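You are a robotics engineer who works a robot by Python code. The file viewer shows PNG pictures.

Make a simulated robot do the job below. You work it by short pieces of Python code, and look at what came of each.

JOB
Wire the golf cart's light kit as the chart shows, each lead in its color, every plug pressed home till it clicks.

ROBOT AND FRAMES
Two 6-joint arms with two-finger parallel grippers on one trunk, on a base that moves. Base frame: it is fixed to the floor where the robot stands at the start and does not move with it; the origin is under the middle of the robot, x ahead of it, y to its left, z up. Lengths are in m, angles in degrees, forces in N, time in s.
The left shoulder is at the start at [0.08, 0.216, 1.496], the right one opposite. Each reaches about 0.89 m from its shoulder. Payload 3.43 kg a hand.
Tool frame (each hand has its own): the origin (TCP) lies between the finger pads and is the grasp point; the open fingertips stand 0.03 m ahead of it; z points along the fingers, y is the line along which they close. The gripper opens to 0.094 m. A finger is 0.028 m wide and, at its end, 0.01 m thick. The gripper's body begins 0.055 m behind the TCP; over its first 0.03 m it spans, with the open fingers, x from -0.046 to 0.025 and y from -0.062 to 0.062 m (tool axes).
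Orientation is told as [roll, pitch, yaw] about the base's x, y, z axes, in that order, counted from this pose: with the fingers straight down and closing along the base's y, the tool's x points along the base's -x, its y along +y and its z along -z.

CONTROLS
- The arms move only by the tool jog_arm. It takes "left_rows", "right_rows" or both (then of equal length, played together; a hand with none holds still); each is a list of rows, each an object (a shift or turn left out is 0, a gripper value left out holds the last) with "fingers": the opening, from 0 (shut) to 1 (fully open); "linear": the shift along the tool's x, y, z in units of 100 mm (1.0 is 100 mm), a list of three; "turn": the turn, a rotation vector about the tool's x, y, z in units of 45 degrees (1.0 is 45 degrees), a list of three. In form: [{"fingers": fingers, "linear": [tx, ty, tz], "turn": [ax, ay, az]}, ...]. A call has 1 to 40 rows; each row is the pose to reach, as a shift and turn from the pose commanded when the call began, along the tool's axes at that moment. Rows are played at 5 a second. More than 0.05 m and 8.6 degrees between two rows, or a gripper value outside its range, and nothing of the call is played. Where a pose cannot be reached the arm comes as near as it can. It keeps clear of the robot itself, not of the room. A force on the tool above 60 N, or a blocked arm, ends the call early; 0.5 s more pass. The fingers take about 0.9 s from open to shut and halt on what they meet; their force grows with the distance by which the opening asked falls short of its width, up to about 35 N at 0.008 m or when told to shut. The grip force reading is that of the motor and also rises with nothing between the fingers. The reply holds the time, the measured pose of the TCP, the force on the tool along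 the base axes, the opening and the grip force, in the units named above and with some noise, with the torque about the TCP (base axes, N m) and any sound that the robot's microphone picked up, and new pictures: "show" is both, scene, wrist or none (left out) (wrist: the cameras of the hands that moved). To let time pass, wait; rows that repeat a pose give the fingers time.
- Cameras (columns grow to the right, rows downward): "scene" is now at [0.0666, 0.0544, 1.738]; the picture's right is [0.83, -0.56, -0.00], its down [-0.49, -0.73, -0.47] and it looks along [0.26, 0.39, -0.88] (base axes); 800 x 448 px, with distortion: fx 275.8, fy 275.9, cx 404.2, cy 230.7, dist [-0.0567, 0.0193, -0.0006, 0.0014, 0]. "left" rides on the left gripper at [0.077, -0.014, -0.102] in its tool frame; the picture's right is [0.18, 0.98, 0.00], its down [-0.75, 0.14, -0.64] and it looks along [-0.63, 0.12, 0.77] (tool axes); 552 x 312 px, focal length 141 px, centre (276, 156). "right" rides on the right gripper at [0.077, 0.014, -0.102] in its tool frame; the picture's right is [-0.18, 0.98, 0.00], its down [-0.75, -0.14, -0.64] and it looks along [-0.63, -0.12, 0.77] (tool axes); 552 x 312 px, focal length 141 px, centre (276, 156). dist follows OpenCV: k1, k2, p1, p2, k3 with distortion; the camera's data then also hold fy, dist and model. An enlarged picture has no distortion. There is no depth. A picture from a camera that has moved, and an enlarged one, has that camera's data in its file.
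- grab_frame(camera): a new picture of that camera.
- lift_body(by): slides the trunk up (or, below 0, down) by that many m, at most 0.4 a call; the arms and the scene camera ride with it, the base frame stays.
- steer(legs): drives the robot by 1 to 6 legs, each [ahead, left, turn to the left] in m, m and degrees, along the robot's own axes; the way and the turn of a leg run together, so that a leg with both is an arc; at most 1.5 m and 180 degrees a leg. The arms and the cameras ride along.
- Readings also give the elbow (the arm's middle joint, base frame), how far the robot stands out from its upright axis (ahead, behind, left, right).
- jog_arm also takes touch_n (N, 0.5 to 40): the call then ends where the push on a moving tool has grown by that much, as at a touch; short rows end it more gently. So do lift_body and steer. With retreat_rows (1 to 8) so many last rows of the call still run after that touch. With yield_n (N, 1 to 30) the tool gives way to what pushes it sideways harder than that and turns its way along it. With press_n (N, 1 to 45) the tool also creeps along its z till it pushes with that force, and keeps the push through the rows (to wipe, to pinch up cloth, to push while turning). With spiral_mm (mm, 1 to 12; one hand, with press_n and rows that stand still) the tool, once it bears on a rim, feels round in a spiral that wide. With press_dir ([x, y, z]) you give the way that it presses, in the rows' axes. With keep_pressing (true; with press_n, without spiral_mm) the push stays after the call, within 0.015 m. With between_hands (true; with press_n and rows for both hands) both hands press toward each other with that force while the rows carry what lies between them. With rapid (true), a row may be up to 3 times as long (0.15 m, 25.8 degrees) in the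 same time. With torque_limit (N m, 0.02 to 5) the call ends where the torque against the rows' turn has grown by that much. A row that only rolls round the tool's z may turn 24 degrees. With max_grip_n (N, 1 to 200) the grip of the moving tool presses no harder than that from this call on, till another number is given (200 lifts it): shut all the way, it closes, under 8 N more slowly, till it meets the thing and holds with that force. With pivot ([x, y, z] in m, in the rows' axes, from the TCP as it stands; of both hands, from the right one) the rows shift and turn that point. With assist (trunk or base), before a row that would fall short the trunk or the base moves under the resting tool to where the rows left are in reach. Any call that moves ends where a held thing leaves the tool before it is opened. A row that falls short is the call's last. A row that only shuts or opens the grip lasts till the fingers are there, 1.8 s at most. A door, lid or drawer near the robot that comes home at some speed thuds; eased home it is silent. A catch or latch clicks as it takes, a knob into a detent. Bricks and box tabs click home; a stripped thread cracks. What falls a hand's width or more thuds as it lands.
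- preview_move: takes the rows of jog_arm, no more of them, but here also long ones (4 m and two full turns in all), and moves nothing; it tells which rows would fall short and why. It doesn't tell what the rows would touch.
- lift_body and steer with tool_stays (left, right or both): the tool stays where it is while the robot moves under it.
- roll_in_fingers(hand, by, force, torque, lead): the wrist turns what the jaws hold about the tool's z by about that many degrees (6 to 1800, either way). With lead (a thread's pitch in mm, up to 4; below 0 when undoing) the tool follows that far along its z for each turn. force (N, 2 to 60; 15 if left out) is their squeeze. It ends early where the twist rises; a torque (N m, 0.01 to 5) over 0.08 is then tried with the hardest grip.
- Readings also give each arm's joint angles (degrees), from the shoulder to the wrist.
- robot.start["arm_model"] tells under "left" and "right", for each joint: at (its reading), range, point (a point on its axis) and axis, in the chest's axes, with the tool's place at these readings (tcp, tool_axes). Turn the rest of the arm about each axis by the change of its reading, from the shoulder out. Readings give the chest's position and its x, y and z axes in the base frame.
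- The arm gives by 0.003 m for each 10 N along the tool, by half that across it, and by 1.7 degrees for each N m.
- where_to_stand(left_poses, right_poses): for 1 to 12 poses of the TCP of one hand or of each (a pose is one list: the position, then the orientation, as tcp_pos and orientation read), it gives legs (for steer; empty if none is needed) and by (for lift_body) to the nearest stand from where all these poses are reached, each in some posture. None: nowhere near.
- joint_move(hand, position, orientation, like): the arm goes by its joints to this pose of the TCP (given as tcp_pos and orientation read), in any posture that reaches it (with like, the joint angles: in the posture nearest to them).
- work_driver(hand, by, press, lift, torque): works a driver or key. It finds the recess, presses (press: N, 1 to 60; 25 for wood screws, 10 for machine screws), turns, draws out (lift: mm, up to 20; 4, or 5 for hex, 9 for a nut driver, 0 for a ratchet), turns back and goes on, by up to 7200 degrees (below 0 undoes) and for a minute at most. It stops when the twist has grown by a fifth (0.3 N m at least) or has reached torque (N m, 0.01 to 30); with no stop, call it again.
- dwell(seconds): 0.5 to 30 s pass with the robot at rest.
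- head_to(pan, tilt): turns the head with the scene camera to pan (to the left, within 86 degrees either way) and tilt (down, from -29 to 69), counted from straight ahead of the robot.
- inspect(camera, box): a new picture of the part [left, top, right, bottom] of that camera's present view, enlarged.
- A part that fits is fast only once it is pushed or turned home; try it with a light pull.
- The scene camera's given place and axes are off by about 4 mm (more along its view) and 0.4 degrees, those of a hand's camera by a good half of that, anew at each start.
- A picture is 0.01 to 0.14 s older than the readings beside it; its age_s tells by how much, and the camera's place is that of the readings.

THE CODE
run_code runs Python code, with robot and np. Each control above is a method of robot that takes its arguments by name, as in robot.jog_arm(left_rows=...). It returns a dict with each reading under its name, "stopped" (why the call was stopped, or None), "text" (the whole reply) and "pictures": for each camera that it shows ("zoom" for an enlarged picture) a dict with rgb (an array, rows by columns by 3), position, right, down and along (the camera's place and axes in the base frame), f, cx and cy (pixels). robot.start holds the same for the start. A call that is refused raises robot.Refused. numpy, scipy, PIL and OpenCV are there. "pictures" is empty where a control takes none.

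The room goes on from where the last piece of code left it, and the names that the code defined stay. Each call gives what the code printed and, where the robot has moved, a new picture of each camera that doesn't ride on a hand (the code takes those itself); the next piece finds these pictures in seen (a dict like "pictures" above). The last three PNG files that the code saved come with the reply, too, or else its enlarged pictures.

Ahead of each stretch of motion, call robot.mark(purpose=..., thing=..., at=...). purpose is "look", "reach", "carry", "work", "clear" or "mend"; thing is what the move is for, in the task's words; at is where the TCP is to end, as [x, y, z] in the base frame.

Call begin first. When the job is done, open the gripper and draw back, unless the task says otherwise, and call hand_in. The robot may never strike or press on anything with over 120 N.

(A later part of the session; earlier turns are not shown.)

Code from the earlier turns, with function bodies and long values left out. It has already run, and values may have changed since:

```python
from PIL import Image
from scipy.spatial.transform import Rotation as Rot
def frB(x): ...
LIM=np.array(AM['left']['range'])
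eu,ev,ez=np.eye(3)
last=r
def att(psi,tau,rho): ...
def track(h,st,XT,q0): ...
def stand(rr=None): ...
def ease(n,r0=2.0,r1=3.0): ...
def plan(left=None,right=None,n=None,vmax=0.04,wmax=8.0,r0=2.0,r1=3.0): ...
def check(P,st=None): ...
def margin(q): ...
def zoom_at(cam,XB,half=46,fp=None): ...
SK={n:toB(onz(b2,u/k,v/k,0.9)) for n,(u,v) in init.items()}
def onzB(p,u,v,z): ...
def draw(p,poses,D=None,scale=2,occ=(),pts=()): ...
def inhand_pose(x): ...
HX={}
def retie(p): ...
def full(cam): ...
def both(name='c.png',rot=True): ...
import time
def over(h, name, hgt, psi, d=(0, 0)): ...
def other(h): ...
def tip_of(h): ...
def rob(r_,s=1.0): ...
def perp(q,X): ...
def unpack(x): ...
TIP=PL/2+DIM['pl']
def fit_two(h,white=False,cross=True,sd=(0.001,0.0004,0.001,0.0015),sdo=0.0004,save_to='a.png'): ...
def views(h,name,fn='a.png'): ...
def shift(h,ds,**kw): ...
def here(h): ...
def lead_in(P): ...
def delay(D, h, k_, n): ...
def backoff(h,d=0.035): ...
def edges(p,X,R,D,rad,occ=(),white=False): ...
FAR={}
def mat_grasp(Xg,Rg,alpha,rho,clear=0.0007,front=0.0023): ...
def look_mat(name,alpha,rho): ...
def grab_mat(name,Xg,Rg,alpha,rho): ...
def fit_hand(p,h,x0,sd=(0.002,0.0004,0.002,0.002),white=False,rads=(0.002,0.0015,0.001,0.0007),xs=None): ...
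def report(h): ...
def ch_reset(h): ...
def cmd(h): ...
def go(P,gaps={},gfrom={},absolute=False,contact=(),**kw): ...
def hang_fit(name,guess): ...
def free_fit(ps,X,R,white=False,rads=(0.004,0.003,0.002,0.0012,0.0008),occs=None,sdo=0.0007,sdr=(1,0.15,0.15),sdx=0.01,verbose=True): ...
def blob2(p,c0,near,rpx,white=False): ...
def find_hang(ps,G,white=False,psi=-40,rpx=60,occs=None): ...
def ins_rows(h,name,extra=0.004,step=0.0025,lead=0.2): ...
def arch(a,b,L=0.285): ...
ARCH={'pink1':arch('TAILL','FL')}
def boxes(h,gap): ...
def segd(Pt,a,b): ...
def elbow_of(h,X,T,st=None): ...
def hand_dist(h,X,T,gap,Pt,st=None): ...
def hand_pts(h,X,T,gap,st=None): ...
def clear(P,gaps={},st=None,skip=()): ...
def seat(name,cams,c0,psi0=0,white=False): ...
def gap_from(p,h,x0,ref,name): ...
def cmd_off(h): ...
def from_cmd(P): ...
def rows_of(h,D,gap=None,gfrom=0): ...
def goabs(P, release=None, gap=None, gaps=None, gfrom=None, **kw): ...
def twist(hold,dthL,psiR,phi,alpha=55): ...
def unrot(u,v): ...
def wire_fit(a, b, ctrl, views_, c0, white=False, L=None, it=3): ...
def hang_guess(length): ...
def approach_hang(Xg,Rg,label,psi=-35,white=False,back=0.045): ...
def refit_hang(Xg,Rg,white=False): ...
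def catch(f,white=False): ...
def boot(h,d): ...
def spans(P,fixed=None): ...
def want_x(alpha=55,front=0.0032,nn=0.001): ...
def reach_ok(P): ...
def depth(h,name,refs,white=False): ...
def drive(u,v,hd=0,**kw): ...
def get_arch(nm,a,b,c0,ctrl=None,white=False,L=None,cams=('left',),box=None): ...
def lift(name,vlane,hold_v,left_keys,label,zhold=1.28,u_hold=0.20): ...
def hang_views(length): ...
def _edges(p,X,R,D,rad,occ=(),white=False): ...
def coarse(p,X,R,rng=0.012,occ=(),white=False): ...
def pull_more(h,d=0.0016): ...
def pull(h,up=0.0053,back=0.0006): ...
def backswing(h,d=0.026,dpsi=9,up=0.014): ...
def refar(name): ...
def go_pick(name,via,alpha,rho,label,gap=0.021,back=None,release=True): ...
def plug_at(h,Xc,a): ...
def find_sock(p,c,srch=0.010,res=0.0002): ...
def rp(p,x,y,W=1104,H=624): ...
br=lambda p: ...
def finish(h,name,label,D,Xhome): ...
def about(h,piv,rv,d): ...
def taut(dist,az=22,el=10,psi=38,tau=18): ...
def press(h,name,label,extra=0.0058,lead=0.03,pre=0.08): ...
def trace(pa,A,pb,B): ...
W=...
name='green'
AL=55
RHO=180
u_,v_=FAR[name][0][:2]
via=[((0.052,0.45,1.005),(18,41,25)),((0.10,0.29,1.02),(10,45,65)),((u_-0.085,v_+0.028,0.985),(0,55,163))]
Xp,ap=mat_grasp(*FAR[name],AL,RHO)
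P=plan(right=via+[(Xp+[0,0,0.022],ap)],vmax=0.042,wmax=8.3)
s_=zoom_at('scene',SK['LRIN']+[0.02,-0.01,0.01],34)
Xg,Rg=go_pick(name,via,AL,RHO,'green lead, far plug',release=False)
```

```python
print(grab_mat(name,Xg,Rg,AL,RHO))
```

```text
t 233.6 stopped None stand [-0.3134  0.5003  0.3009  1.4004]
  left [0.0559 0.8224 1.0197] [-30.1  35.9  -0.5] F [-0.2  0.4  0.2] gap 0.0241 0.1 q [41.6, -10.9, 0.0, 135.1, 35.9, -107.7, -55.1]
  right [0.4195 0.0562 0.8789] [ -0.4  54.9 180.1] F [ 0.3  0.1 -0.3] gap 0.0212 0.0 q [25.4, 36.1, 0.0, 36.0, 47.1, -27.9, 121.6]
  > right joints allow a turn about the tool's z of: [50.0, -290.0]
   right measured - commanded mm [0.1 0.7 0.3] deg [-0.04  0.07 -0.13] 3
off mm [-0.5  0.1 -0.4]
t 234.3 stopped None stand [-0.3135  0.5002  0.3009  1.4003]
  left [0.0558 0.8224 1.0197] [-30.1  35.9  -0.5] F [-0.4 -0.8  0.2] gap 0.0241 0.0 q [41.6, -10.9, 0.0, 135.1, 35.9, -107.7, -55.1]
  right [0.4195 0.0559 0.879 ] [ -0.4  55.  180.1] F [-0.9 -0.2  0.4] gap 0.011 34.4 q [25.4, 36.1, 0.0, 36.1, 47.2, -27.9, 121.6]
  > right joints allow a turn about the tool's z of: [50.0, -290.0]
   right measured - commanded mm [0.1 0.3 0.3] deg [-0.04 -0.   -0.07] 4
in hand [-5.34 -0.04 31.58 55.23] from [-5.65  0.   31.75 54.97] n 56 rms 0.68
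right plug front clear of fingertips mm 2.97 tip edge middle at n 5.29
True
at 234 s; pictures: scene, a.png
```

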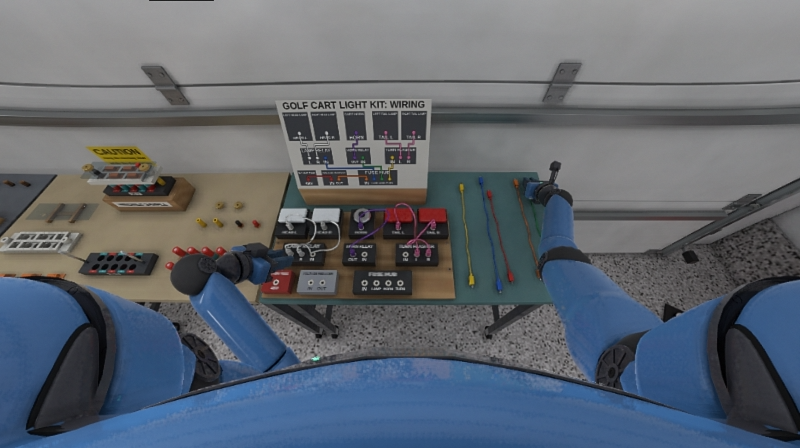

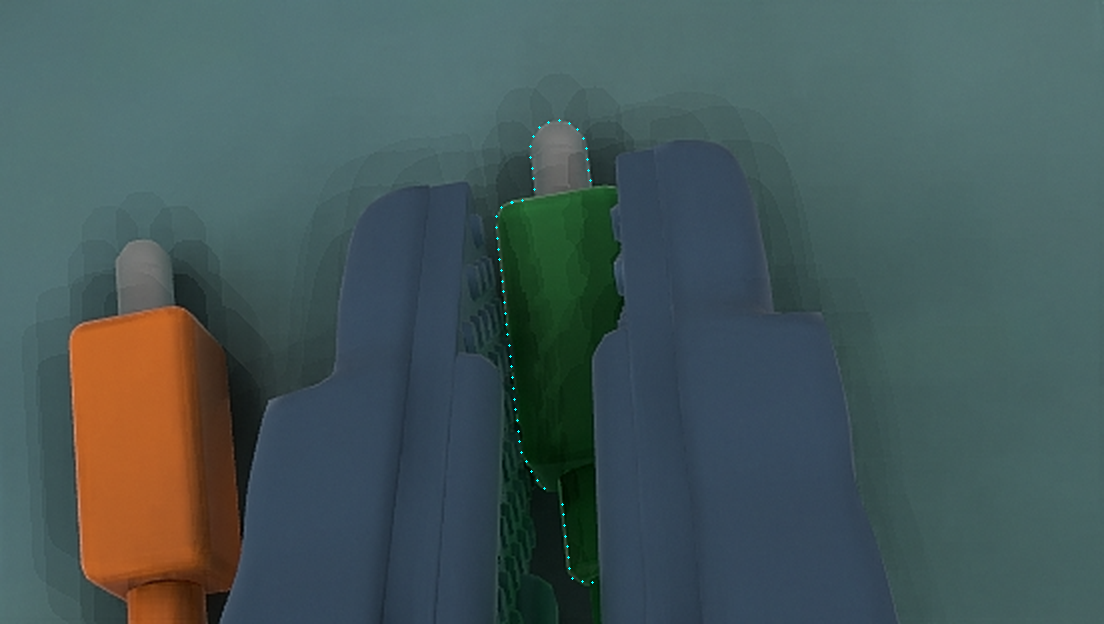

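```python
LK=[((0.05,0.70,1.0),(-33,36,0)),((0.05,0.50,0.99),(-38,36,0)),((0.065,0.42,0.995),(-40,35,0)),((0.135,0.338,0.995),(-44,35,0))]
lift(name,0.056,0.272,LK,'green lead',zhold=1.29)
G,ps=hang_views(0.352)
```

```text
left 27 rows; margin 6.3 max step 6.6 end [-46.  12.   0. 105.  -1. -82.   2.]
right 27 rows; margin 0.6 max step 9.8 end [  28.   31.    0.  114.   91. -111.   63.]
   left to pink2 21 mm fingers row 16 | end 59 body
   hands apart 136 mm body row 26
left hand would fall short: row 4, 5, 6, 7, 8, 9, 10, 11, 12, 13, 14, 15, 16 (row 4: the arm would meet the robot's body; short by 0.019 m and 0.0 degrees; another posture of the arm reaches the last pose; with assist the robot looks for a place from which the rows are in reach)
Traceback (most recent call last):
  File "code132", line 2, in <module>
    lift(name,0.056,0.272,LK,'green lead',zhold=1.29)
    ~~~~^^^^^^^^^^^^^^^^^^^^^^^^^^^^^^^^^^^^^^^^^^^^^
  File "code79", line 5, in lift
    check(P); clear(P,{'left':0.044}); assert reach_ok(P)
                                              ~~~~~~~~^^^
AssertionError
at 234 s; pictures: scene
```

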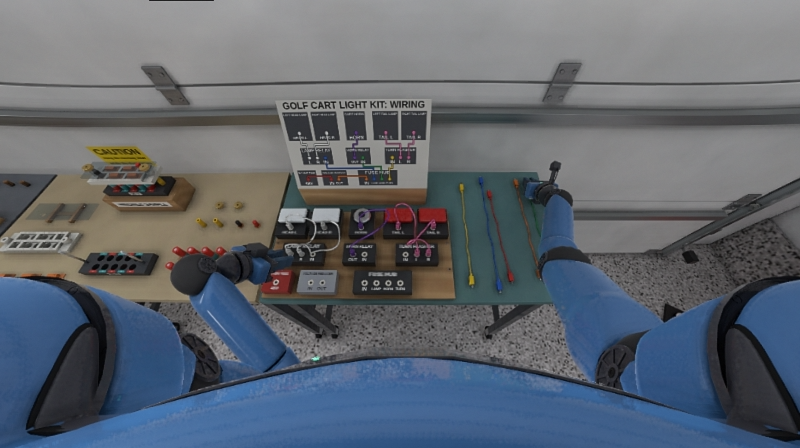

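```python
def lift_plan(vlane,hold_v,left_keys,zhold=1.28,u_hold=0.20,ah=(75,74,100)):
    X=here('right'); P=plan(right=[(X[:3]+[-0.007,0,0.055],X[3:]+[0,0,-2]),((0.265,vlane+0.022,1.135),(42,69,127)),((0.235,vlane+0.045+0.25*max(0,hold_v-vlane-0.1),zhold-0.045),(62,75,108)),((u_hold,hold_v,zhold),ah)],left=left_keys,vmax=0.032,r1=6)
    check(P); clear(P,{'left':0.044}); return P
for u1,ps1 in ((0.068,-28),(0.075,-30)):
    LK=[((u1,0.73,1.0),(ps1,34,0)),((0.062,0.60,0.993),(-33,35,0)),((0.05,0.50,0.99),(-38,36,0)),((0.065,0.42,0.995),(-40,35,0)),((0.135,0.338,0.995),(-44,35,0))]
    P=lift_plan(0.056,0.272,LK,1.29,ah=(73,75,100)); print(reach_ok(P))
print(np.round(track('right',stand(),[(d[:3],att(*d[3:])) for d in P['right']],last['right_joint angles']))[::2])
```

```text
left 26 rows; margin 7.9 max step 6.0 end [-46.  12.   0. 105.  -1. -82.   2.]
right 26 rows; margin 3.5 max step 9.9 end [  29.   30.    0.  115.   90. -109.   63.]
   left to pink2 21 mm fingers row 15 | end 59 body
   hands apart 137 mm body row 25
every row is in reach
True
left 26 rows; margin 8.4 max step 6.1 end [-46.  12.   0. 105.  -1. -82.   2.]
right 26 rows; margin 3.5 max step 9.9 end [  29.   30.    0.  115.   90. -109.   63.]
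   left to pink2 21 mm fingers row 15 | end 59 body
   hands apart 137 mm body row 25
every row is in reach
True
[[  26.   35.    0.   41.   43.  -30.  126.]
 [  26.   29.    0.   60.   32.  -42.  137.]
 [  29.   25.    0.   75.   36.  -54.  125.]
 [  33.   23.    0.   83.   44.  -64.  109.]
 [  37.   22.    0.   88.   52.  -74.   93.]
 [  40.   23.    0.   91.   59.  -83.   80.]
 [  43.   25.    0.   92.   67.  -93.   68.]
 [  44.   28.    0.   93.   74. -101.   61.]
 [  43.   33.    0.   94.   83. -107.   57.]
 [  40.   34.    0.  100.   89. -111.   57.]
 [  35.   33.    0.  107.   92. -111.   59.]
 [  31.   31.    0.  112.   91. -110.   62.]
 [  29.   30.    0.  115.   91. -109.   63.]]
at 234 s; pictures: scene
```

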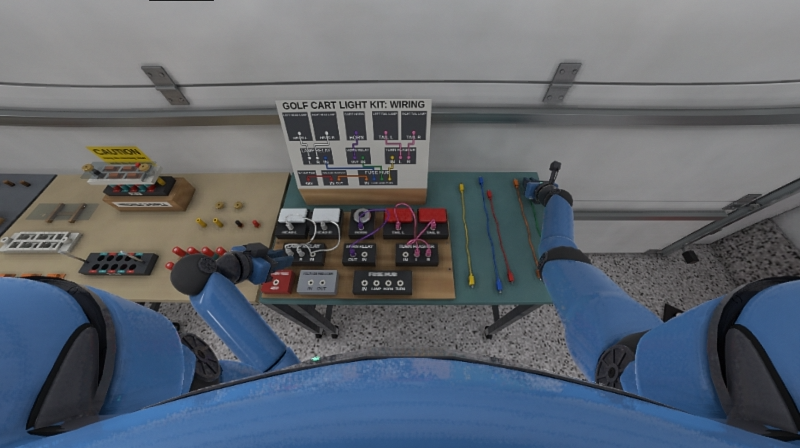

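```python
def lift_go(P,label):
    assert reach_ok(P); robot.mark(purpose='carry',thing=label,at=frB(P['right'][-1,:3]).tolist()); goabs(P,gaps={'left':0.044}); time.sleep(2.0)
lift_go(P,'green lead')
G,ps=hang_views(0.352)
```

```text
every row is in reach
t 240.2 stopped None stand [-0.3133  0.5     0.3063  1.4003]
  left [0.1345 0.34   0.9948] [-44.2  35.   -0.3] F [0.2 0.2 0.7] gap 0.0437 0.0 q [-46.0, 11.6, 0.0, 105.2, -0.9, -81.9, 1.7]
  right [0.2009 0.2729 1.2893] [ 73.   75.1 100. ] F [-0.3 -0.1  0.5] gap 0.011 35.2 q [28.4, 29.7, 0.0, 115.1, 90.3, -108.7, 63.3]
  > left joints allow a turn about the tool's z of: [170.0, -170.0]
  > right joints allow a turn about the tool's z of: [100.0, -230.0]
   left measured - commanded mm [-0.3  1.  -0.2] deg [-0.04  0.07  0.03] 2
   right measured - commanded mm [ 0.8  0.8 -0.5] deg [ 0.04 -0.03  0.04] 5
guess [0.2343 0.2382 0.9746]
at 243 s; pictures: scene, a.png
```

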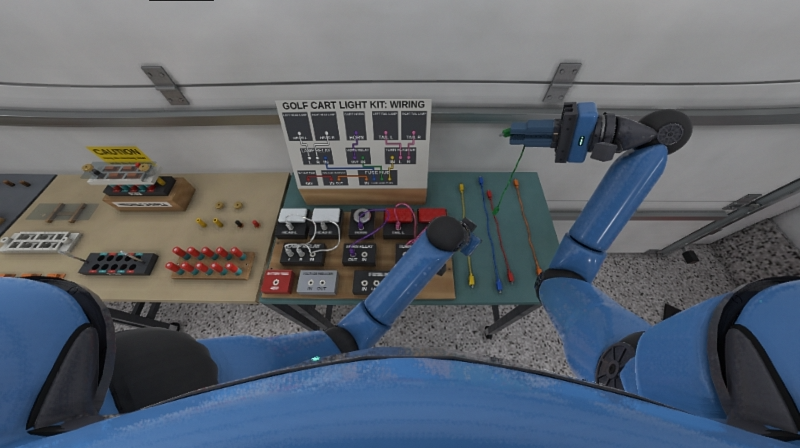

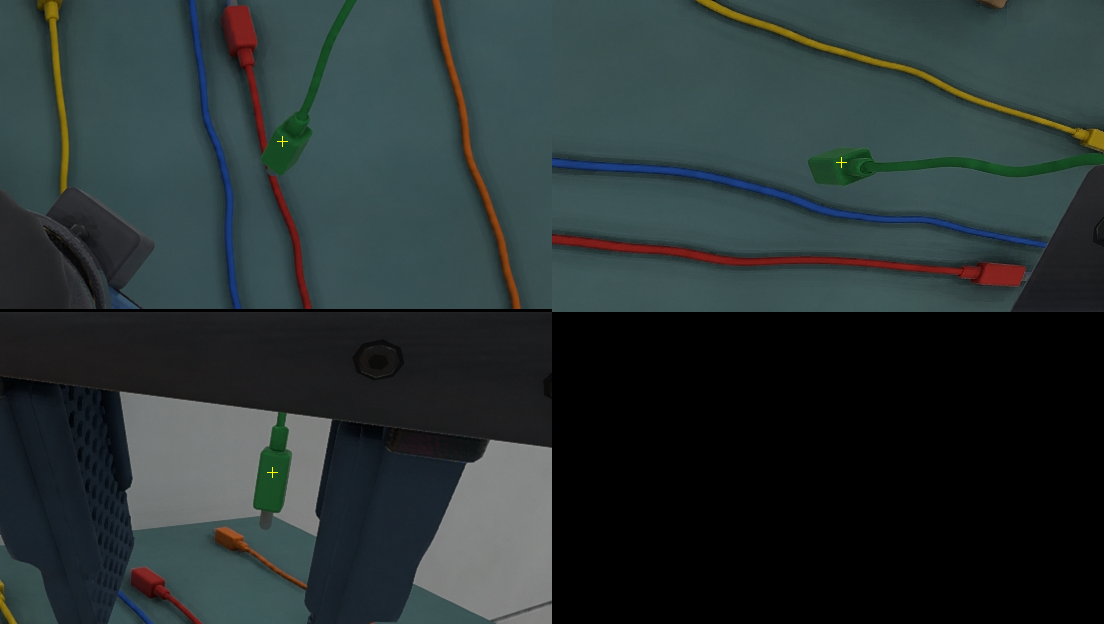

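```python
Xg,Rg=find_hang(ps,G,rpx=90)
f=approach_hang(Xg,Rg,'green lead, hanging plug',psi=-40)
```

```text
blob [0.2357 0.2364 0.9716] [1.1 1.  0.2]
plug [0.2354 0.2353 0.9701] axis [ 0.024  0.003 -1.   ] face -46.1 n [71, 66, 100] rms 0.26 off [1.7 1.7 1.  0.8]
plug [0.2354 0.2353 0.97  ] axis [ 0.024  0.003 -1.   ] face -46.1 n [71, 65, 100] rms 0.26 off [1.7 1.7 1.  0.8]
plug [0.2354 0.2353 0.9702] axis [ 0.024  0.003 -1.   ] face -45.5 n [71, 65, 100] rms 0.28 off [1.7 1.7 1.  0.7]
[0.2223 0.2483 0.9929] [-44.5544  35.831    1.9095]
left 7 rows; margin 33.6 max step 6.5 end [-46.  31.   0.  75.  -1. -70.  -1.]
   hands apart 82 mm forearm row 6
t 244.7 stopped None stand [-0.3133  0.5     0.3063  1.4003]
  left [0.2233 0.2499 0.9912] [-44.3  36.    2. ] F [ 0.5  0.6 -0.5] gap 0.0437 0.0 q [-45.9, 30.7, 0.0, 74.9, -0.8, -69.6, -0.6]
  right [0.1991 0.2719 1.2887] [ 73.1  75.  100. ] F [-0.3  0.2 -0.7] gap 0.011 35.1 q [28.6, 29.7, 0.0, 115.1, 90.4, -108.8, 63.4]
  > left joints allow a turn about the tool's z of: [170.0, -170.0]
   left measured - commanded mm [ 0.4  1.  -1.4] deg [-0.08 -0.11  0.13] 3
plug [0.2384 0.2399 0.9697] axis [ 0.035  0.023 -0.999] face -45.8 n [91] rms 0.7 off []
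plug in tool mm [-1.6  3.4 27.9] slant 54.4
at 245 s; pictures: scene, b.png, a.png
```

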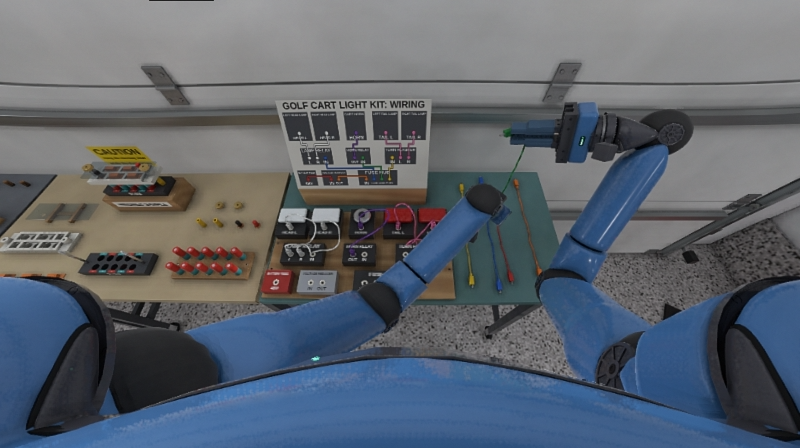

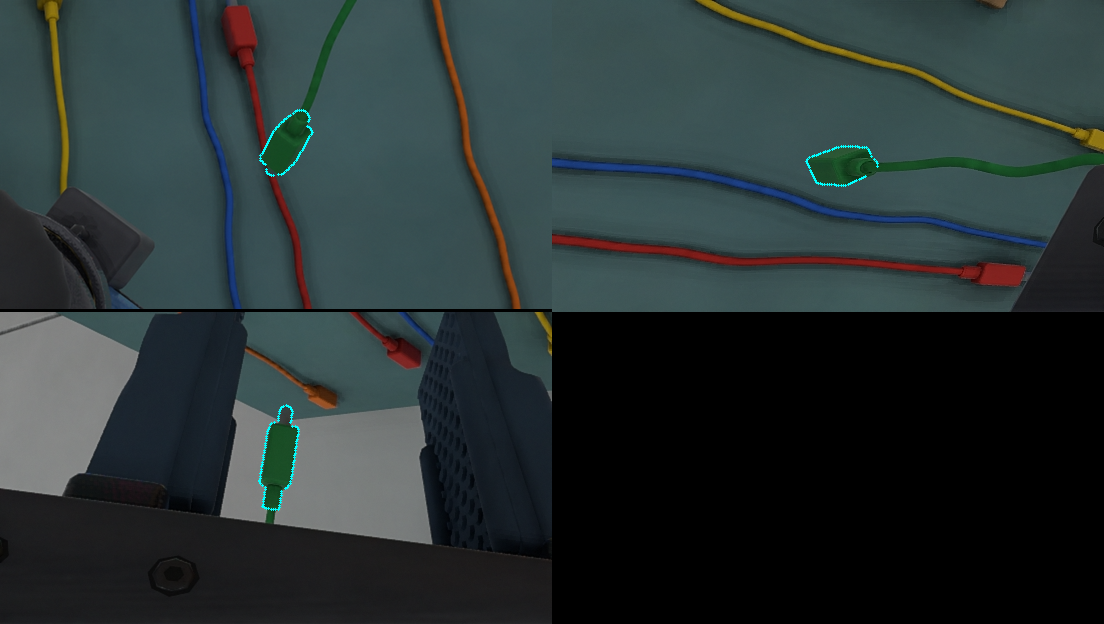

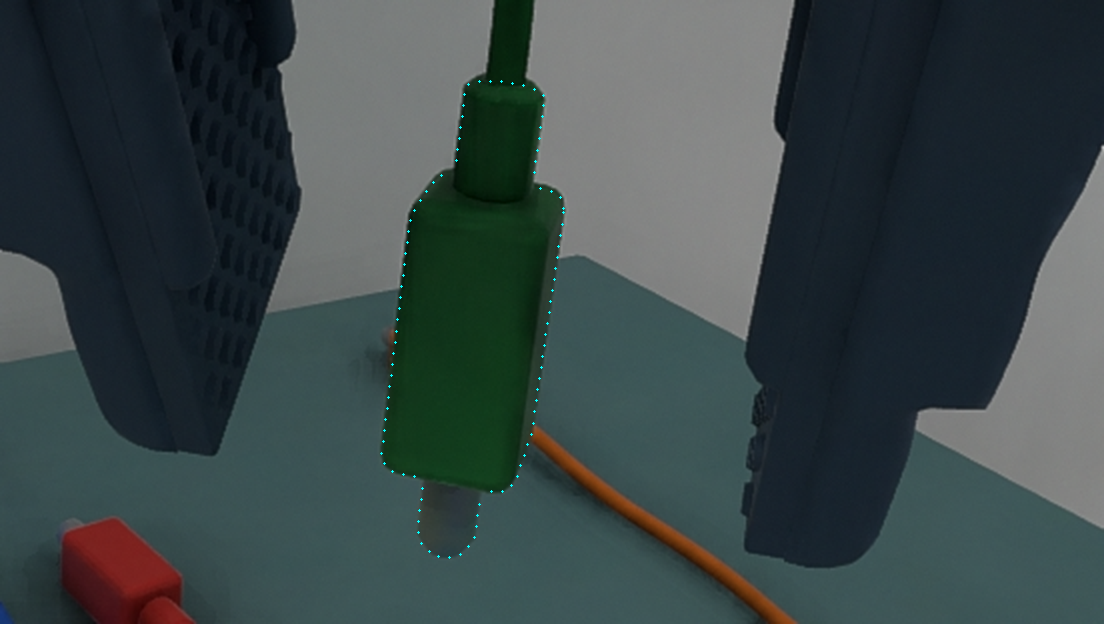

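```python
f=refit_hang(f[0],f[1])
print(catch(f)); print(np.round(HX['left']*1000,2))
def chord(P,fixedL=None):
    n=len(next(iter(P.values()))); out=[]
    for i in range(n):
        dr=P['right'][i] if 'right' in P else here('right'); bl=fixedL if fixedL is not None else boot('left',P['left'][i] if 'left' in P else here('left')); c=bl-boot('right',dr); L=np.linalg.norm(c); c=c/L
        T=att(*dr[3:]); b=-(T@inhand_pose(HX['right'])[1][:,0]); f_=T[:,2]-b*(T[:,2]@b); f_/=np.linalg.norm(f_); l=np.cross(b,f_)
        out.append((int(round(L*1000)),int(round(np.degrees(np.arccos(c@b)))),int(round(np.degrees(np.arctan2(c@l,c@f_))))))
    print('   chord (mm, from boot axis, azimuth +left)',out)
Pold=plan(left=[((0.12,0.35,1.0),(-38,35,0)),((0.052,0.46,0.995),(-30,35,0)),((0.05,0.62,0.995),(-15,35,0)),((0.085,0.712,0.99),(0,35,0)),over('left','HEADR',0.010,12)],right=[((0.175,0.24,1.17),(66,71,72)),((0.09,0.33,1.05),(52,54,27)),((0.042,0.50,1.0),(40,40,3)),over('right',(0.07,0.615,0.93),0.0,38)],vmax=0.036,r1=5); chord(Pold)
```

```text
plug [0.2383 0.24   0.9698] axis [ 0.033  0.025 -0.999] face -45.3 n [94] rms 0.82 off []
plug in tool mm [-1.6  3.4 27.7] slant 54.2
t 245.6 stopped None stand [-0.3132  0.5     0.3009  1.4003]
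  left [0.2243 0.2524 0.9932] [-44.3  36.    1.9] F [-0.4 -0.4  0.3] gap 0.0111 35.0 q [-45.6, 30.7, 0.0, 75.3, -0.5, -70.0, -0.9]
  right [0.1991 0.2718 1.2886] [ 73.1  75.  100. ] F [-1.5  0.3  0. ] gap 0.011 35.1 q [28.6, 29.7, 0.0, 115.1, 90.4, -108.8, 63.4]
  > left joints allow a turn about the tool's z of: [170.0, -170.0]
   left measured - commanded mm [-0.3  0.3 -0.6] deg [-0.04 -0.04  0.12] 4
in hand [-0.93  0.42 29.82 54.46] from [-1.66  0.   29.37 54.62] n 24 rms 0.49
left plug front clear of fingertips mm 3.87 tip edge middle at n 0.65
True
[-0.93  0.42 29.82 54.46]
   chord (mm, from boot axis, azimuth +left) [(281, 92, -75), (257, 102, -81), (231, 115, -89), (213, 130, -99), (205, 145, -113), (204, 157, -136), (207, 162, -174), (209, 160, 144), (210, 155, 112), (210, 146, 91), (211, 136, 78), (213, 127, 69), (216, 119, 63), (220, 113, 58), (224, 108, 52), (227, 104, 46), (227, 100, 38), (224, 99, 30), (220, 98, 22), (218, 98, 15), (216, 98, 10), (216, 98, 7), (216, 98, 5)]
at 246 s; pictures: scene, a.png, b.png
```

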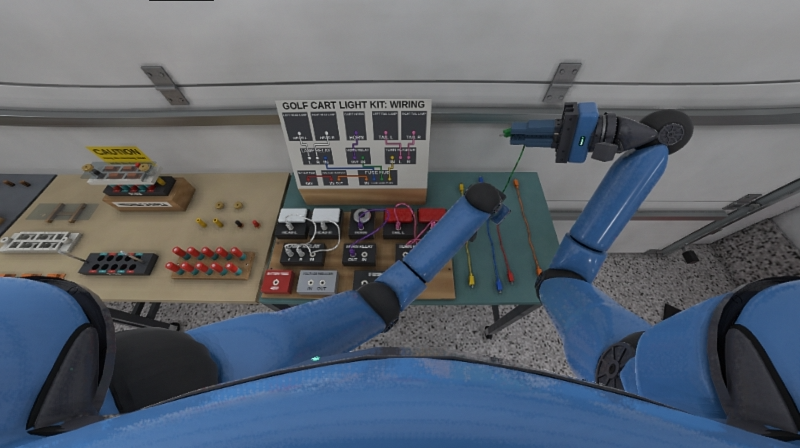

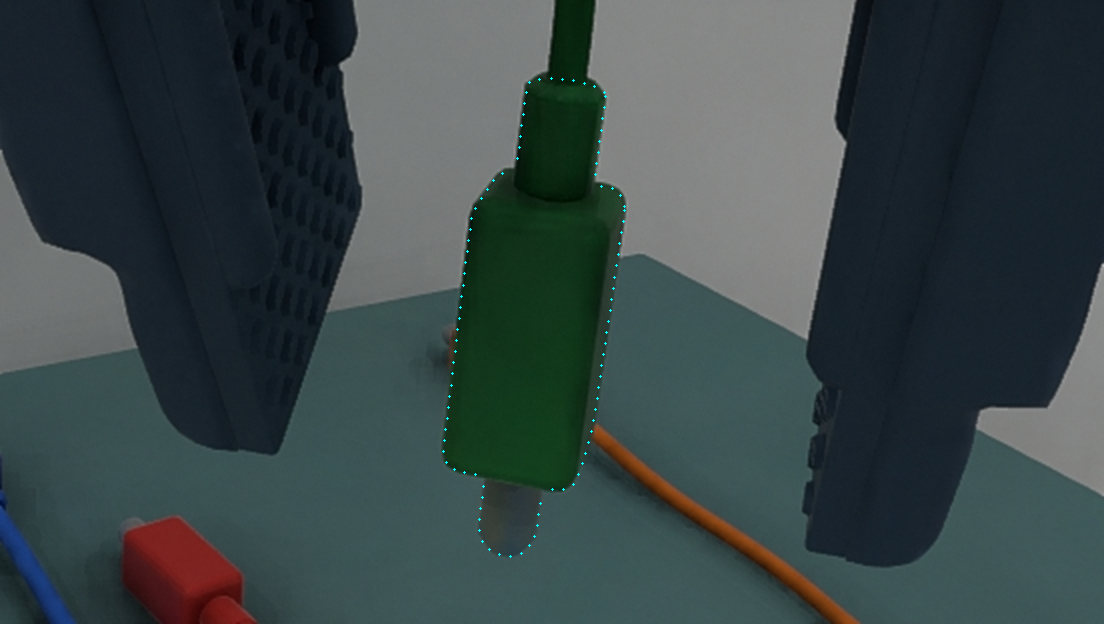

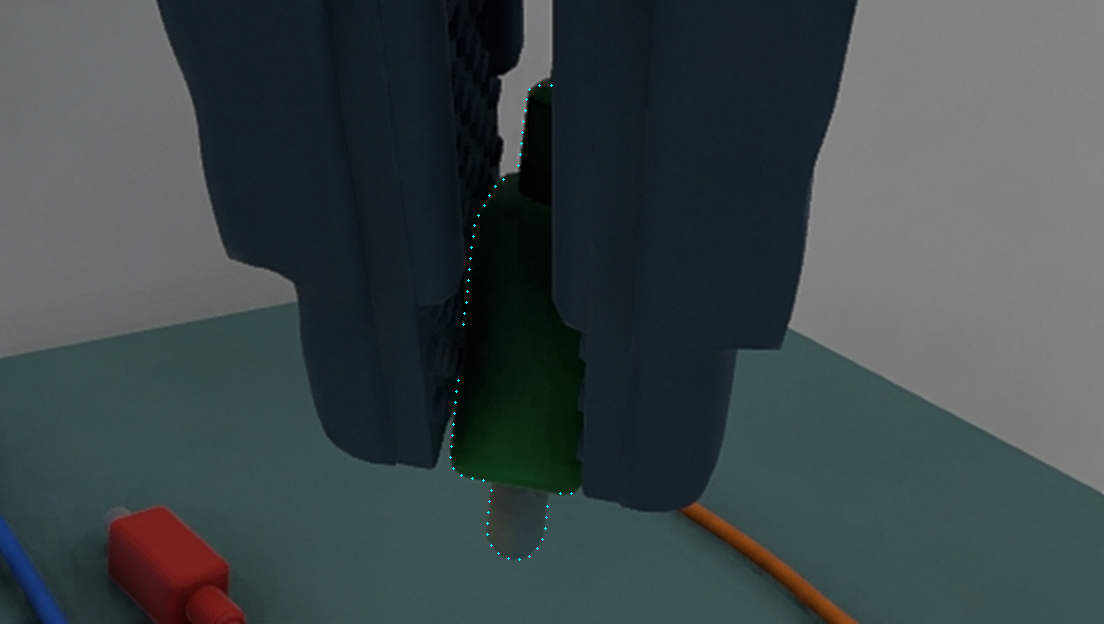

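```python
from scipy.interpolate import CubicSpline, PchipInterpolator
def timed(h,keys):
    # keys: (row, pos, att); starts where the hand is, at rest at both ends
    t=np.r_[0,[k[0] for k in keys]]; Y=np.array([here(h)]+[np.r_[k[1],k[2]] for k in keys]); pc=PchipInterpolator(t,Y); dY=pc(t,1); dY[-1]=0; dY[0]*=0.35
    from scipy.interpolate import CubicHermiteSpline
    return CubicHermiteSpline(t,Y,dY)(np.arange(1,t[-1]+1))
def steps(P):
    for h,D in P.items():
        E=np.r_[[here(h)],D]; dl=np.linalg.norm(np.diff(E[:,:3],axis=0),axis=1); da=[np.degrees(Rot.from_matrix(att(*a[3:]).T@att(*b[3:])).magnitude()) for a,b in zip(E[:-1],E[1:])]
        print('  ',h,'path',round(dl.sum(),3),'steps mm',np.round(dl*1000).astype(int).tolist(),'deg',np.round(da).astype(int).tolist())
def joints(P,h,k=2): print(np.round(track(h,stand(),[(d[:3],att(*d[3:])) for d in P[h]],last[h+'_joint angles']))[::k].astype(int))
S='HRIN'
Lk=[(8,(0.18,0.305,0.998),(-40,35,0)),(13,(0.105,0.37,1.0),(-36,35,0)),(17,(0.052,0.47,0.995),(-28,35,0)),(21,(0.055,0.585,0.988),(-16,35,0)),(24,*over('left',S,0.025,-8,(-0.03,-0.003))),(27,*over('left',S,0.010,-6))]
Rk=[(7,(0.10,0.195,1.20),(58,64,80)),(13,(0.045,0.19,1.075),(52,52,36)),(18,(0.025,0.27,1.005),(50,42,8)),(27,*over('right',(0.035,0.44,0.92),0.0,48))]
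P={'left':timed('left',Lk),'right':timed('right',Rk)}; check(P); clear(P); chord(P); steps(P); print(reach_ok(P)); joints(P,'right')
```

```text
left 27 rows; margin 9.3 max step 4.9 end [-19. -17.   0. 126.  -7. -74.  12.]
right 27 rows; margin -6.9 max step 13.0 end [-16. -27.   0. 137.  18. -80. -30.]
   left to purple 3 mm fingers row 26 | end 3 fingers
   hands apart 71 mm forearm row 2
   chord (mm, from boot axis, azimuth +left) [(287, 91, -70), (278, 96, -68), (268, 102, -65), (258, 110, -62), (249, 118, -58), (241, 126, -54), (234, 133, -50), (224, 139, -45), (213, 146, -37), (201, 152, -22), (192, 153, 1), (187, 149, 22), (188, 141, 34), (191, 133, 41), (193, 123, 44), (195, 115, 43), (199, 108, 41), (209, 103, 39), (224, 100, 38), (234, 97, 37), (235, 94, 35), (233, 93, 33), (230, 94, 29), (223, 94, 25), (214, 95, 20), (211, 95, 16), (211, 96, 14)]
   left path 0.492 steps mm [2, 5, 7, 9, 10, 11, 12, 12, 15, 19, 21, 22, 23, 26, 30, 31, 28, 30, 32, 30, 23, 20, 22, 17, 14, 14, 6] deg [0, 1, 1, 1, 1, 1, 1, 1, 1, 1, 1, 1, 1, 1, 2, 2, 2, 3, 3, 3, 3, 3, 3, 2, 1, 1, 0]
   right path 0.564 steps mm [13, 20, 24, 27, 27, 25, 21, 21, 24, 25, 25, 23, 20, 19, 23, 25, 25, 21, 20, 22, 23, 23, 22, 19, 15, 10, 4] deg [2, 3, 3, 4, 4, 4, 4, 5, 7, 8, 8, 8, 7, 7, 7, 6, 5, 3, 2, 2, 2, 1, 1, 1, 1, 0, 0]
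right hand would fall short: row 6, 7, 8, 9, 10, 11, 12, 13, 14, 15, 16, 17, 18, 19, 20, 21 (row 6: joint 5 at its end (1 is at the shoulder); short by 0.026 m and 4.0 degrees; another posture of the arm reaches the last pose; with assist the robot looks for a place from which the rows are in reach)
False
[[  30   28    0  117   90 -110   63]
 [  36   24    0  122   90 -112   59]
 [  42   19    0  126   88 -116   50]
 [  47   14    0  130   85 -119   39]
 [  49    7    0  132   79 -121   20]
 [  51    1    0  132   72 -122   -5]
 [  52   -4    0  132   64 -121  -28]
 [  49  -10    0  133   56 -118  -47]
 [  40  -18    0  136   47 -110  -59]
 [  30  -23    0  138   41 -103  -60]
 [  16  -27    0  139   35  -93  -54]
 [   1  -28    0  139   27  -85  -43]
 [ -12  -27    0  137   20  -81  -34]
 [ -16  -27    0  137   18  -80  -30]]
at 246 s; pictures: scene
```

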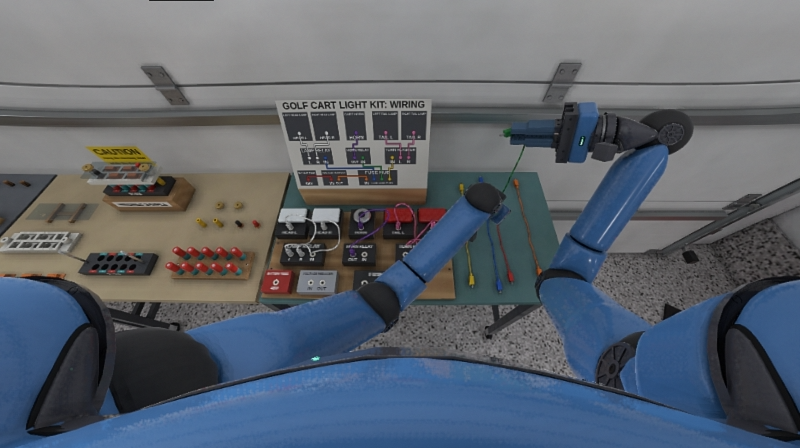

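```python
t0=time.time(); Q=track('right',stand(),[(d[:3],att(*d[3:])) for d in P['right']],last['right_joint angles']); print(time.time()-t0)
t0=time.time(); clear(P); print(time.time()-t0)
print(LIM)
```

```text
0.01222538948059082
   left to purple 3 mm fingers row 26 | end 3 fingers
   hands apart 71 mm forearm row 2
0.5279536247253418
[[-107.  107.]
 [ -66.  124.]
 [   0.    0.]
 [   2.  147.]
 [-164.  164.]
 [-115.  115.]
 [-172.  172.]]
at 246 s; pictures: none, as the robot has not moved
```

```python
SC=np.array([0.03]*3+[9.,9.,9.])
def dense(A,ds=0.006):
    out=[]
    for a,b in zip(A[:-1],A[1:]):
        d=np.linalg.norm(b-a)
        out.append(a[None] if d>0.045 else np.linspace(a,b,max(2,int(d/ds)+2))[:-1])
    return np.concatenate(out+[A[-1:]])
def obst(skip=()): return np.concatenate([dense(A) for n,A in ARCH.items() if n not in skip])
def qsol(h,d,st,qref):
    q=track(h,st,[(d[:3],att(*d[3:]))],qref)[0]; return q
def rowres(d,qref,cfg):
    # d: {hand: row}
    out=[]; st=cfg['st']; TT={h:att(*d[h][3:]) for h in d}; hz=lambda x:max(0.,x)
    for h in cfg['free']:
        q=qsol(h,d[h],st,qref[h])
        if np.isnan(q).any(): out+=[50,50,50,50,50,50]
        else: out+=[hz(abs(q[5])-109)/1.0,hz(q[3]-141)/1.0,hz(-52-q[0])/1.0,hz(abs(q[4])-155)/1.0+hz(abs(q[6])-165)/1.0,hz(0.36*np.sin(np.radians(-q[1]))*np.sin(np.radians(q[0]))*(q[1]<0)-0.042)/0.003,hz(18-abs(q[5]))/2]
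        O=cfg['O']; dist=hand_dist(h,d[h][:3],TT[h],cfg['gap'][h],O,st)[0]; out.append(hz(cfg['clr']-dist)/0.003)
        if h in cfg['holds']:
            x,R=inhand_pose(HX[h]); c=d[h][:3]+TT[h]@x; ax=TT[h]@R[:,0]; out.append(hz(cfg['clr']-(segd(O,c-ax*0.03,c+ax*TIP).min()-0.008))/0.003); out.append(hz(cfg['zmin']-(c+ax*TIP)[2])/0.003)
        else: out+=[0,hz(cfg['zmin']-(d[h][:3]+TT[h][:,2]*0.03)[2]+0.01)/0.003]
    out.append(hz(cfg['sep']-hand_dist('left',d['left'][:3],TT['left'],cfg['gap']['left'],hand_pts('right',d['right'][:3],TT['right'],cfg['gap']['right'],st),st)[0])/0.003)
    if cfg['L']:
        bl=cfg['fixedL'] if cfg['fixedL'] is not None else boot('left',d['left']); br_=boot('right',d['right']); c=bl-br_; Ld=np.linalg.norm(c); c=c/Ld
        T=TT['right']; b=-(T@inhand_pose(HX['right'])[1][:,0]); f_=T[:,2]-b*(T[:,2]@b); f_/=np.linalg.norm(f_); l=np.cross(b,f_)
        pol=np.degrees(np.arccos(c@b)); az=np.degrees(np.arctan2(c@l,c@f_))
        out+=[hz(Ld-cfg['L'][1])/0.003,hz(cfg['L'][0]-Ld)/0.01,hz(pol-cfg['pol'])/2,hz(abs(az+15)-62)/3]
        s_=np.linspace(0,1,9)[:,None]; Wp=bl+(br_-bl)*s_-ez*cfg['sag']*4*s_*(1-s_); out.append(hz(0.015-np.linalg.norm(Wp[:,None]-cfg['O'][None],axis=2).min())/0.005)
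    return np.array(out,float)
def opt(P0,L=None,fixedL=None,holds=('left','right'),gap={},clr=0.022,sep=0.045,pol=122,zmin=0.925,sag=0.01,skip=(),it=25,st=None,tail=2,head=0,wang=1.0):
    free=list(P0); n=len(P0[free[0]]); cfg=dict(free=free,st=stand() if st is None else st,O=obst(skip),gap={h:gap.get(h,last[h+'_finger_gap']) for h in('left','right')},clr=clr,sep=sep,L=L,fixedL=fixedL,pol=pol,zmin=zmin,sag=sag,holds=holds)
    Y=np.array([np.r_[[here(h)],P0[h]] for h in free]); H=len(free); sc=SC*np.r_[1,1,1,[wang]*3]; idx=list(range(1+head,n+1-tail)); m=len(idx)
    D1=np.diff(np.eye(n+1),axis=0)*0.8; D2=np.diff(np.eye(n+1),2,axis=0)*2.0; Sm=np.r_[D1,D2]; A=(Sm.T@Sm)
    def row(Y,i): d={h:here(h) for h in('left','right')}; d.update({h:Y[k,i] for k,h in enumerate(free)}); return d
    def total(Y,QR): r_=[rowres(row(Y,i),QR[i],cfg) for i in idx]; return sum(x@x for x in r_)+sum(((Sm@(Y[k]/sc))**2).sum() for k in range(H)),r_
    lam=0.3
    for _ in range(it):
        QQ={h:track(h,cfg['st'],[(d[:3],att(*d[3:])) for d in Y[k]],last[h+'_joint angles']) for k,h in enumerate(free)}; QR=[{h:(QQ[h][i] if not np.isnan(QQ[h][i]).any() else np.array(last[h+'_joint angles'])) for h in free} for i in range(n+1)]
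        c0,r0=total(Y,QR); Hs=np.zeros((m,H,6,m,H,6)); g=np.zeros((m,H,6))
        for a,i in enumerate(idx):
            if r0[a].any():
                J=np.zeros((len(r0[a]),H,6))
                for k in range(H):
                    for j in range(6): Z=Y.copy(); Z[k,i,j]+=sc[j]*0.02; J[:,k,j]=(rowres(row(Z,i),QR[i],cfg)-r0[a])/0.02
                Hs[a,:,:,a]+=np.einsum('rkj,rlm->kjlm',J,J); g[a]+=np.einsum('rkj,r->kj',J,r0[a])
        for k in range(H):
            for j in range(6): Hs[:,k,j,:,k,j]+=A[np.ix_(idx,idx)]; g[:,k,j]+=(A@(Y[k,:,j]/sc[j]))[idx]
        N=m*H*6
        for tr in range(7):
            dx=-np.linalg.solve(Hs.reshape(N,N)+lam*np.eye(N),g.ravel()).reshape(m,H,6); Z=Y.copy(); Z[:,idx]+=(dx*sc).transpose(1,0,2); c1,r1_=total(Z,QR)
            if c1<c0: Y=Z; lam=max(0.05,lam/2); break
            lam*=4
        else: break
    c1,r1_=total(Y,QR); print('opt cost',round(c1,1),'worst',np.round(np.max(r1_,0),1).tolist())
    return {h:Y[k,1:] for k,h in enumerate(free)}
def retime(P,vmax=0.036,wmax=7.8,r0=2.0,r1=5.0):
    hs=list(P); Y={h:np.r_[[here(h)],P[h]] for h in hs}; n=len(Y[hs[0]]); cs={h:CubicSpline(np.arange(n),Y[h],bc_type='natural') for h in hs}; t=np.linspace(0,n-1,300); w=np.zeros(299)
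    for h in hs:
        E=cs[h](t); R_=Rot.from_matrix([att(*e[3:]) for e in E]); w=np.maximum(w,np.maximum(np.linalg.norm(np.diff(E[:,:3],axis=0),axis=1)/vmax,np.degrees((R_[:-1].inv()*R_[1:]).magnitude())/wmax))
    cc=np.r_[0,np.cumsum(w)]; m=1
    while ease(m,r0,r1)[1]*cc[-1]>1.0: m+=1
    tt=np.interp(ease(m,r0,r1)[0]*cc[-1],cc,t); return {h:cs[h](tt) for h in hs}
def sub(P,k): n=len(next(iter(P.values()))); i=np.unique(np.round(np.linspace(0,n,k+1)).astype(int))[1:]-1; return {h:D[i] for h,D in P.items()}
Lk=[(6,(0.215,0.30,1.07),(-40,42,0)),(11,(0.18,0.40,1.115),(-35,48,0)),(15,(0.13,0.52,1.105),(-25,48,0)),(18,(0.085,0.61,1.03),(-12,40,0)),(20,*over('left',S,0.04,-8,(-0.035,0.0))),(22,*over('left',S,0.010,-6))]
Rk=[(7,(0.13,0.17,1.22),(58,70,80)),(12,(0.07,0.21,1.12),(52,60,36)),(16,(0.04,0.32,1.05),(50,50,8)),(22,*over('right',(0.035,0.44,0.92),0.0,48))]
P0={'left':timed('left',Lk),'right':timed('right',Rk)}
t0=time.time(); Po=opt(P0,L=(0.20,0.285),tail=3); print(time.time()-t0)
P=retime(Po); check(P); clear(P); chord(P); steps(P); print(reach_ok(P)); print(np.round(np.c_[P['left'],P['right']],3))
```

```text
opt cost 29.9 worst [0.0, 0.0, 0.0, 0.0, 0.0, 0.0, 0.0, 0.2, 0.0, 0.0, 0.1, 0.0, 0.0, 0.1, 0.0, 0.0, 0.0, 0.0, 0.0, 0.0, 0.1, 0.1, 0.0, 0.0]
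57.51114463806152
left 21 rows; margin 7.1 max step 6.7 end [-19. -17.   0. 126.  -7. -74.  12.]
right 21 rows; margin 5.9 max step 11.1 end [-16. -27.   0. 137.  18. -80. -30.]
   left to purple 3 mm fingers row 20 | end 3 fingers
   hands apart 48 mm forearm row 1
   chord (mm, from boot axis, azimuth +left) [(278, 90, -71), (248, 95, -66), (220, 103, -58), (204, 111, -47), (199, 118, -33), (200, 121, -19), (200, 122, -6), (200, 122, 6), (200, 119, 15), (199, 115, 22), (199, 111, 27), (201, 107, 31), (205, 104, 33), (209, 101, 34), (212, 98, 34), (215, 96, 32), (214, 95, 28), (209, 95, 23), (207, 95, 18), (210, 96, 15), (211, 96, 14)]
   left path 0.577 steps mm [10, 23, 30, 30, 29, 29, 30, 33, 34, 34, 34, 34, 34, 34, 34, 34, 31, 24, 18, 11, 4] deg [1, 2, 3, 3, 3, 2, 2, 2, 2, 2, 2, 2, 3, 3, 3, 3, 3, 2, 1, 0, 0]
   right path 0.446 steps mm [12, 27, 34, 34, 33, 30, 26, 20, 18, 17, 18, 19, 22, 23, 25, 28, 27, 19, 9, 3, 1] deg [2, 5, 7, 7, 7, 7, 7, 7, 7, 7, 7, 6, 6, 5, 5, 5, 4, 2, 1, 0, 0]
every row is in reach
True
[[  0.228   0.258   1.001 -43.815  36.598   1.741   0.191   0.268   1.281  71.832  75.072  97.85 ]
 [  0.237   0.271   1.018 -42.679  37.983   1.307   0.171   0.261   1.263  69.088  75.281  92.932]
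 [  0.248   0.289   1.04  -41.116  39.675   0.768   0.147   0.254   1.24   65.614  75.257  86.337]
 [  0.256   0.309   1.06  -39.348  41.196   0.262   0.123   0.25    1.215  62.238  74.648  79.212]
 [  0.26    0.332   1.077 -37.366  42.426  -0.178   0.102   0.252   1.189  59.15   73.237  71.665]
 [  0.257   0.357   1.092 -35.291  43.272  -0.508   0.086   0.257   1.164  56.632  71.024  64.176]
 [  0.246   0.382   1.102 -33.161  43.729  -0.737   0.075   0.264   1.142  54.903  68.077  56.904]
 [  0.228   0.41    1.106 -30.971  43.802  -0.897   0.069   0.27    1.123  53.784  64.673  49.886]
 [  0.207   0.437   1.107 -28.759  43.558  -0.985   0.066   0.277   1.107  53.46   60.965  43.267]
 [  0.185   0.463   1.103 -26.543  43.052  -0.999   0.063   0.286   1.093  53.613  57.193  37.088]
 [  0.162   0.488   1.096 -24.309  42.27   -0.923   0.062   0.297   1.08   53.816  53.64   31.369]
 [  0.141   0.512   1.084 -22.008  41.291  -0.779   0.059   0.31    1.066  53.736  50.576  25.986]
 [  0.122   0.537   1.069 -19.584  40.227  -0.614   0.055   0.325   1.051  53.214  48.054  20.735]
 [  0.104   0.561   1.052 -17.043  39.085  -0.443   0.049   0.342   1.035  52.378  45.785  15.632]
 [  0.089   0.585   1.032 -14.358  37.887  -0.279   0.042   0.359   1.019  51.251  43.545  10.648]
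 [  0.078   0.608   1.009 -11.487  36.677  -0.129   0.033   0.38    1.002  49.888  41.086   5.813]
 [  0.076   0.625   0.984  -8.766  35.705  -0.018   0.025   0.4     0.986  48.622  38.505   1.874]
 [  0.088   0.629   0.963  -7.186  35.498   0.004   0.022   0.414   0.974  48.154  36.391   0.468]
 [  0.101   0.628   0.952  -6.467  35.546  -0.001   0.021   0.42    0.968  48.069  35.261   0.195]
 [  0.111   0.628   0.947  -6.118  35.542  -0.001   0.02    0.423   0.966  48.019  34.873   0.053]
 [  0.114   0.628   0.945  -6.     35.535  -0.      0.02    0.423   0.965  48.     34.772   0.   ]]
at 246 s; pictures: scene
```

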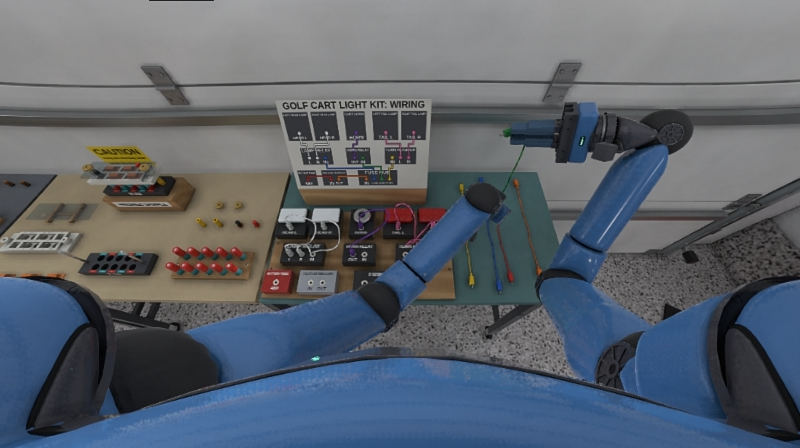

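```python
k=over('right',(0.035,0.42,0.925),0.0,50); dlt=np.r_[k[0],k[1]]-Po['right'][-1]; P1={'left':Po['left'].copy(),'right':Po['right']+np.linspace(0,1,len(Po['right']))[:,None]**2*dlt}
t0=time.time(); Po2=opt(P1,L=(0.24,0.285),tail=3,sag=0.05,it=8); print(time.time()-t0)
P=retime(Po2); check(P); clear(P); chord(P); steps(P); print(reach_ok(P)); print(np.round(np.c_[P['left'],P['right']],3))
```

```text
opt cost 30.6 worst [0.0, 0.0, 0.0, 0.0, 0.0, 0.0, 0.0, 0.2, 0.0, 0.1, 0.1, 0.0, 0.0, 0.1, 0.0, 0.0, 0.0, 0.0, 0.0, 0.0, 0.3, 0.1, 0.0, 0.1]
22.236742973327637
left 21 rows; margin 6.5 max step 7.1 end [-19. -17.   0. 126.  -7. -74.  12.]
right 21 rows; margin 5.9 max step 11.8 end [ -9. -27.   0. 138.  22. -84. -38.]
   left to purple 3 mm fingers row 20 | end 3 fingers
   hands apart 51 mm forearm row 1
   chord (mm, from boot axis, azimuth +left) [(282, 90, -70), (262, 95, -65), (246, 102, -57), (240, 110, -47), (240, 117, -35), (240, 121, -20), (239, 122, -5), (240, 121, 8), (240, 116, 18), (240, 111, 24), (240, 106, 28), (240, 103, 31), (241, 100, 32), (243, 99, 33), (243, 97, 33), (241, 96, 31), (232, 96, 28), (225, 96, 23), (225, 96, 18), (228, 96, 16), (230, 97, 15)]
   left path 0.601 steps mm [11, 25, 32, 33, 34, 34, 34, 35, 35, 35, 35, 35, 35, 35, 35, 35, 31, 24, 18, 11, 4] deg [1, 2, 3, 3, 3, 3, 3, 3, 2, 2, 2, 2, 2, 2, 2, 2, 2, 1, 1, 0, 0]
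   right path 0.43 steps mm [12, 27, 35, 35, 34, 32, 27, 20, 17, 16, 16, 17, 19, 20, 22, 25, 27, 18, 8, 2, 1] deg [2, 5, 7, 7, 7, 7, 7, 7, 7, 7, 7, 6, 6, 5, 5, 5, 4, 2, 1, 0, 0]
every row is in reach
True
[[  0.23    0.261   0.998 -43.578  36.356   1.699   0.189   0.271   1.282  71.946  74.884  97.672]
 [  0.242   0.279   1.009 -41.917  37.209   1.167   0.167   0.27    1.266  69.439  74.694  92.4  ]
 [  0.256   0.303   1.024 -39.719  38.286   0.488   0.139   0.27    1.245  66.168  74.282  85.547]
 [  0.268   0.329   1.039 -37.37   39.344  -0.184   0.113   0.27    1.223  62.777  73.502  78.439]
 [  0.276   0.357   1.058 -34.822  40.385  -0.816   0.09    0.272   1.198  59.299  72.077  70.956]
 [  0.276   0.385   1.077 -32.216  41.323  -1.325   0.073   0.275   1.17   56.173  69.779  63.451]
 [  0.268   0.414   1.094 -29.679  42.043  -1.673   0.064   0.277   1.145  54.077  66.611  56.192]
 [  0.252   0.442   1.107 -27.3    42.468  -1.863   0.061   0.279   1.126  52.783  63.09   49.395]
 [  0.231   0.468   1.114 -25.031  42.625  -1.912   0.061   0.282   1.109  52.299  59.264  42.914]
 [  0.208   0.494   1.115 -22.84   42.485  -1.839   0.061   0.288   1.094  52.465  55.412  36.688]
 [  0.183   0.517   1.108 -20.784  41.911  -1.677   0.06    0.296   1.08   52.928  52.015  30.929]
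 [  0.159   0.539   1.096 -18.853  41.006  -1.467   0.058   0.305   1.066  53.261  49.162  25.659]
 [  0.136   0.56    1.08  -16.94   39.98   -1.226   0.054   0.317   1.052  53.265  46.831  20.614]
 [  0.115   0.58    1.061 -14.996  38.881  -0.962   0.048   0.33    1.037  52.873  44.868  15.699]
 [  0.097   0.599   1.039 -12.973  37.74   -0.676   0.041   0.344   1.022  52.122  42.938  10.847]
 [  0.082   0.616   1.013 -10.799  36.61   -0.373   0.033   0.362   1.006  51.11   40.822   6.051]
 [  0.077   0.627   0.985  -8.666  35.698  -0.069   0.025   0.382   0.99   50.165  38.486   1.945]
 [  0.088   0.628   0.963  -7.218  35.501   0.015   0.022   0.396   0.978  49.893  36.408   0.462]
 [  0.101   0.628   0.952  -6.462  35.545  -0.004   0.021   0.401   0.973  49.923  35.262   0.199]
 [  0.111   0.628   0.947  -6.114  35.542  -0.003   0.021   0.403   0.971  49.976  34.872   0.055]
 [  0.114   0.628   0.945  -6.     35.535   0.      0.021   0.403   0.97   50.     34.772   0.   ]]
at 246 s; pictures: scene
```

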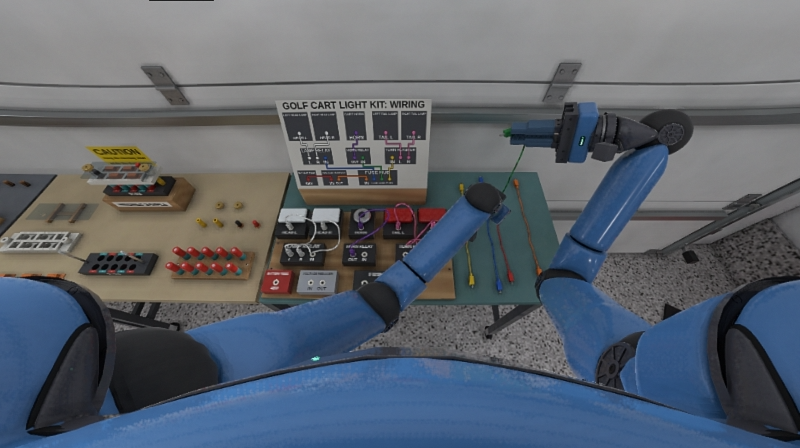

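```python
fs=full('scene'); foot=[onzB(fs,x,y,0.85) for x,y in ((420,203),(300,203))]; print(foot)
assert min(f_[0] for f_ in foot)>0.325
robot.mark(purpose='carry',thing='green lead to HORN RELAY IN',at=frB(P['left'][-1,:3]).tolist())
goabs(P)
both()
s_=zoom_at('scene',np.array([0.09,0.52,0.97]),60); Image.fromarray(s_['rgb']).save('b.png')
```

```text
[array([0.3494, 0.4518, 0.85  ]), array([0.3482, 0.8754, 0.85  ])]
t 250.4 stopped None stand [-0.3135  0.5003  0.3009  1.4003]
  left [0.1158 0.6269 0.9457] [-5.7 35.4  0.3] F [-0.6 -0.6 -0.1] gap 0.0111 35.2 q [-18.3, -16.5, 0.0, 125.8, -7.4, -74.5, 11.8]
  right [0.0194 0.4016 0.97  ] [50.6 34.8  0.4] F [ 1.  -0.9 -0.6] gap 0.011 34.8 q [-8.5, -26.9, 0.0, 137.7, 22.4, -83.8, -38.4]
  > left joints allow a turn about the tool's z of: [180.0, -160.0]
  > right joints allow a turn about the tool's z of: [210.0, -130.0]
   left measured - commanded mm [ 1.3 -0.7  0.5] deg [0.14 0.07 0.07] 5
   right measured - commanded mm [-0.9 -0.9 -0.6] deg [0.13 0.14 0.21] 6
at 250 s; pictures: scene, c.png, b.png
```

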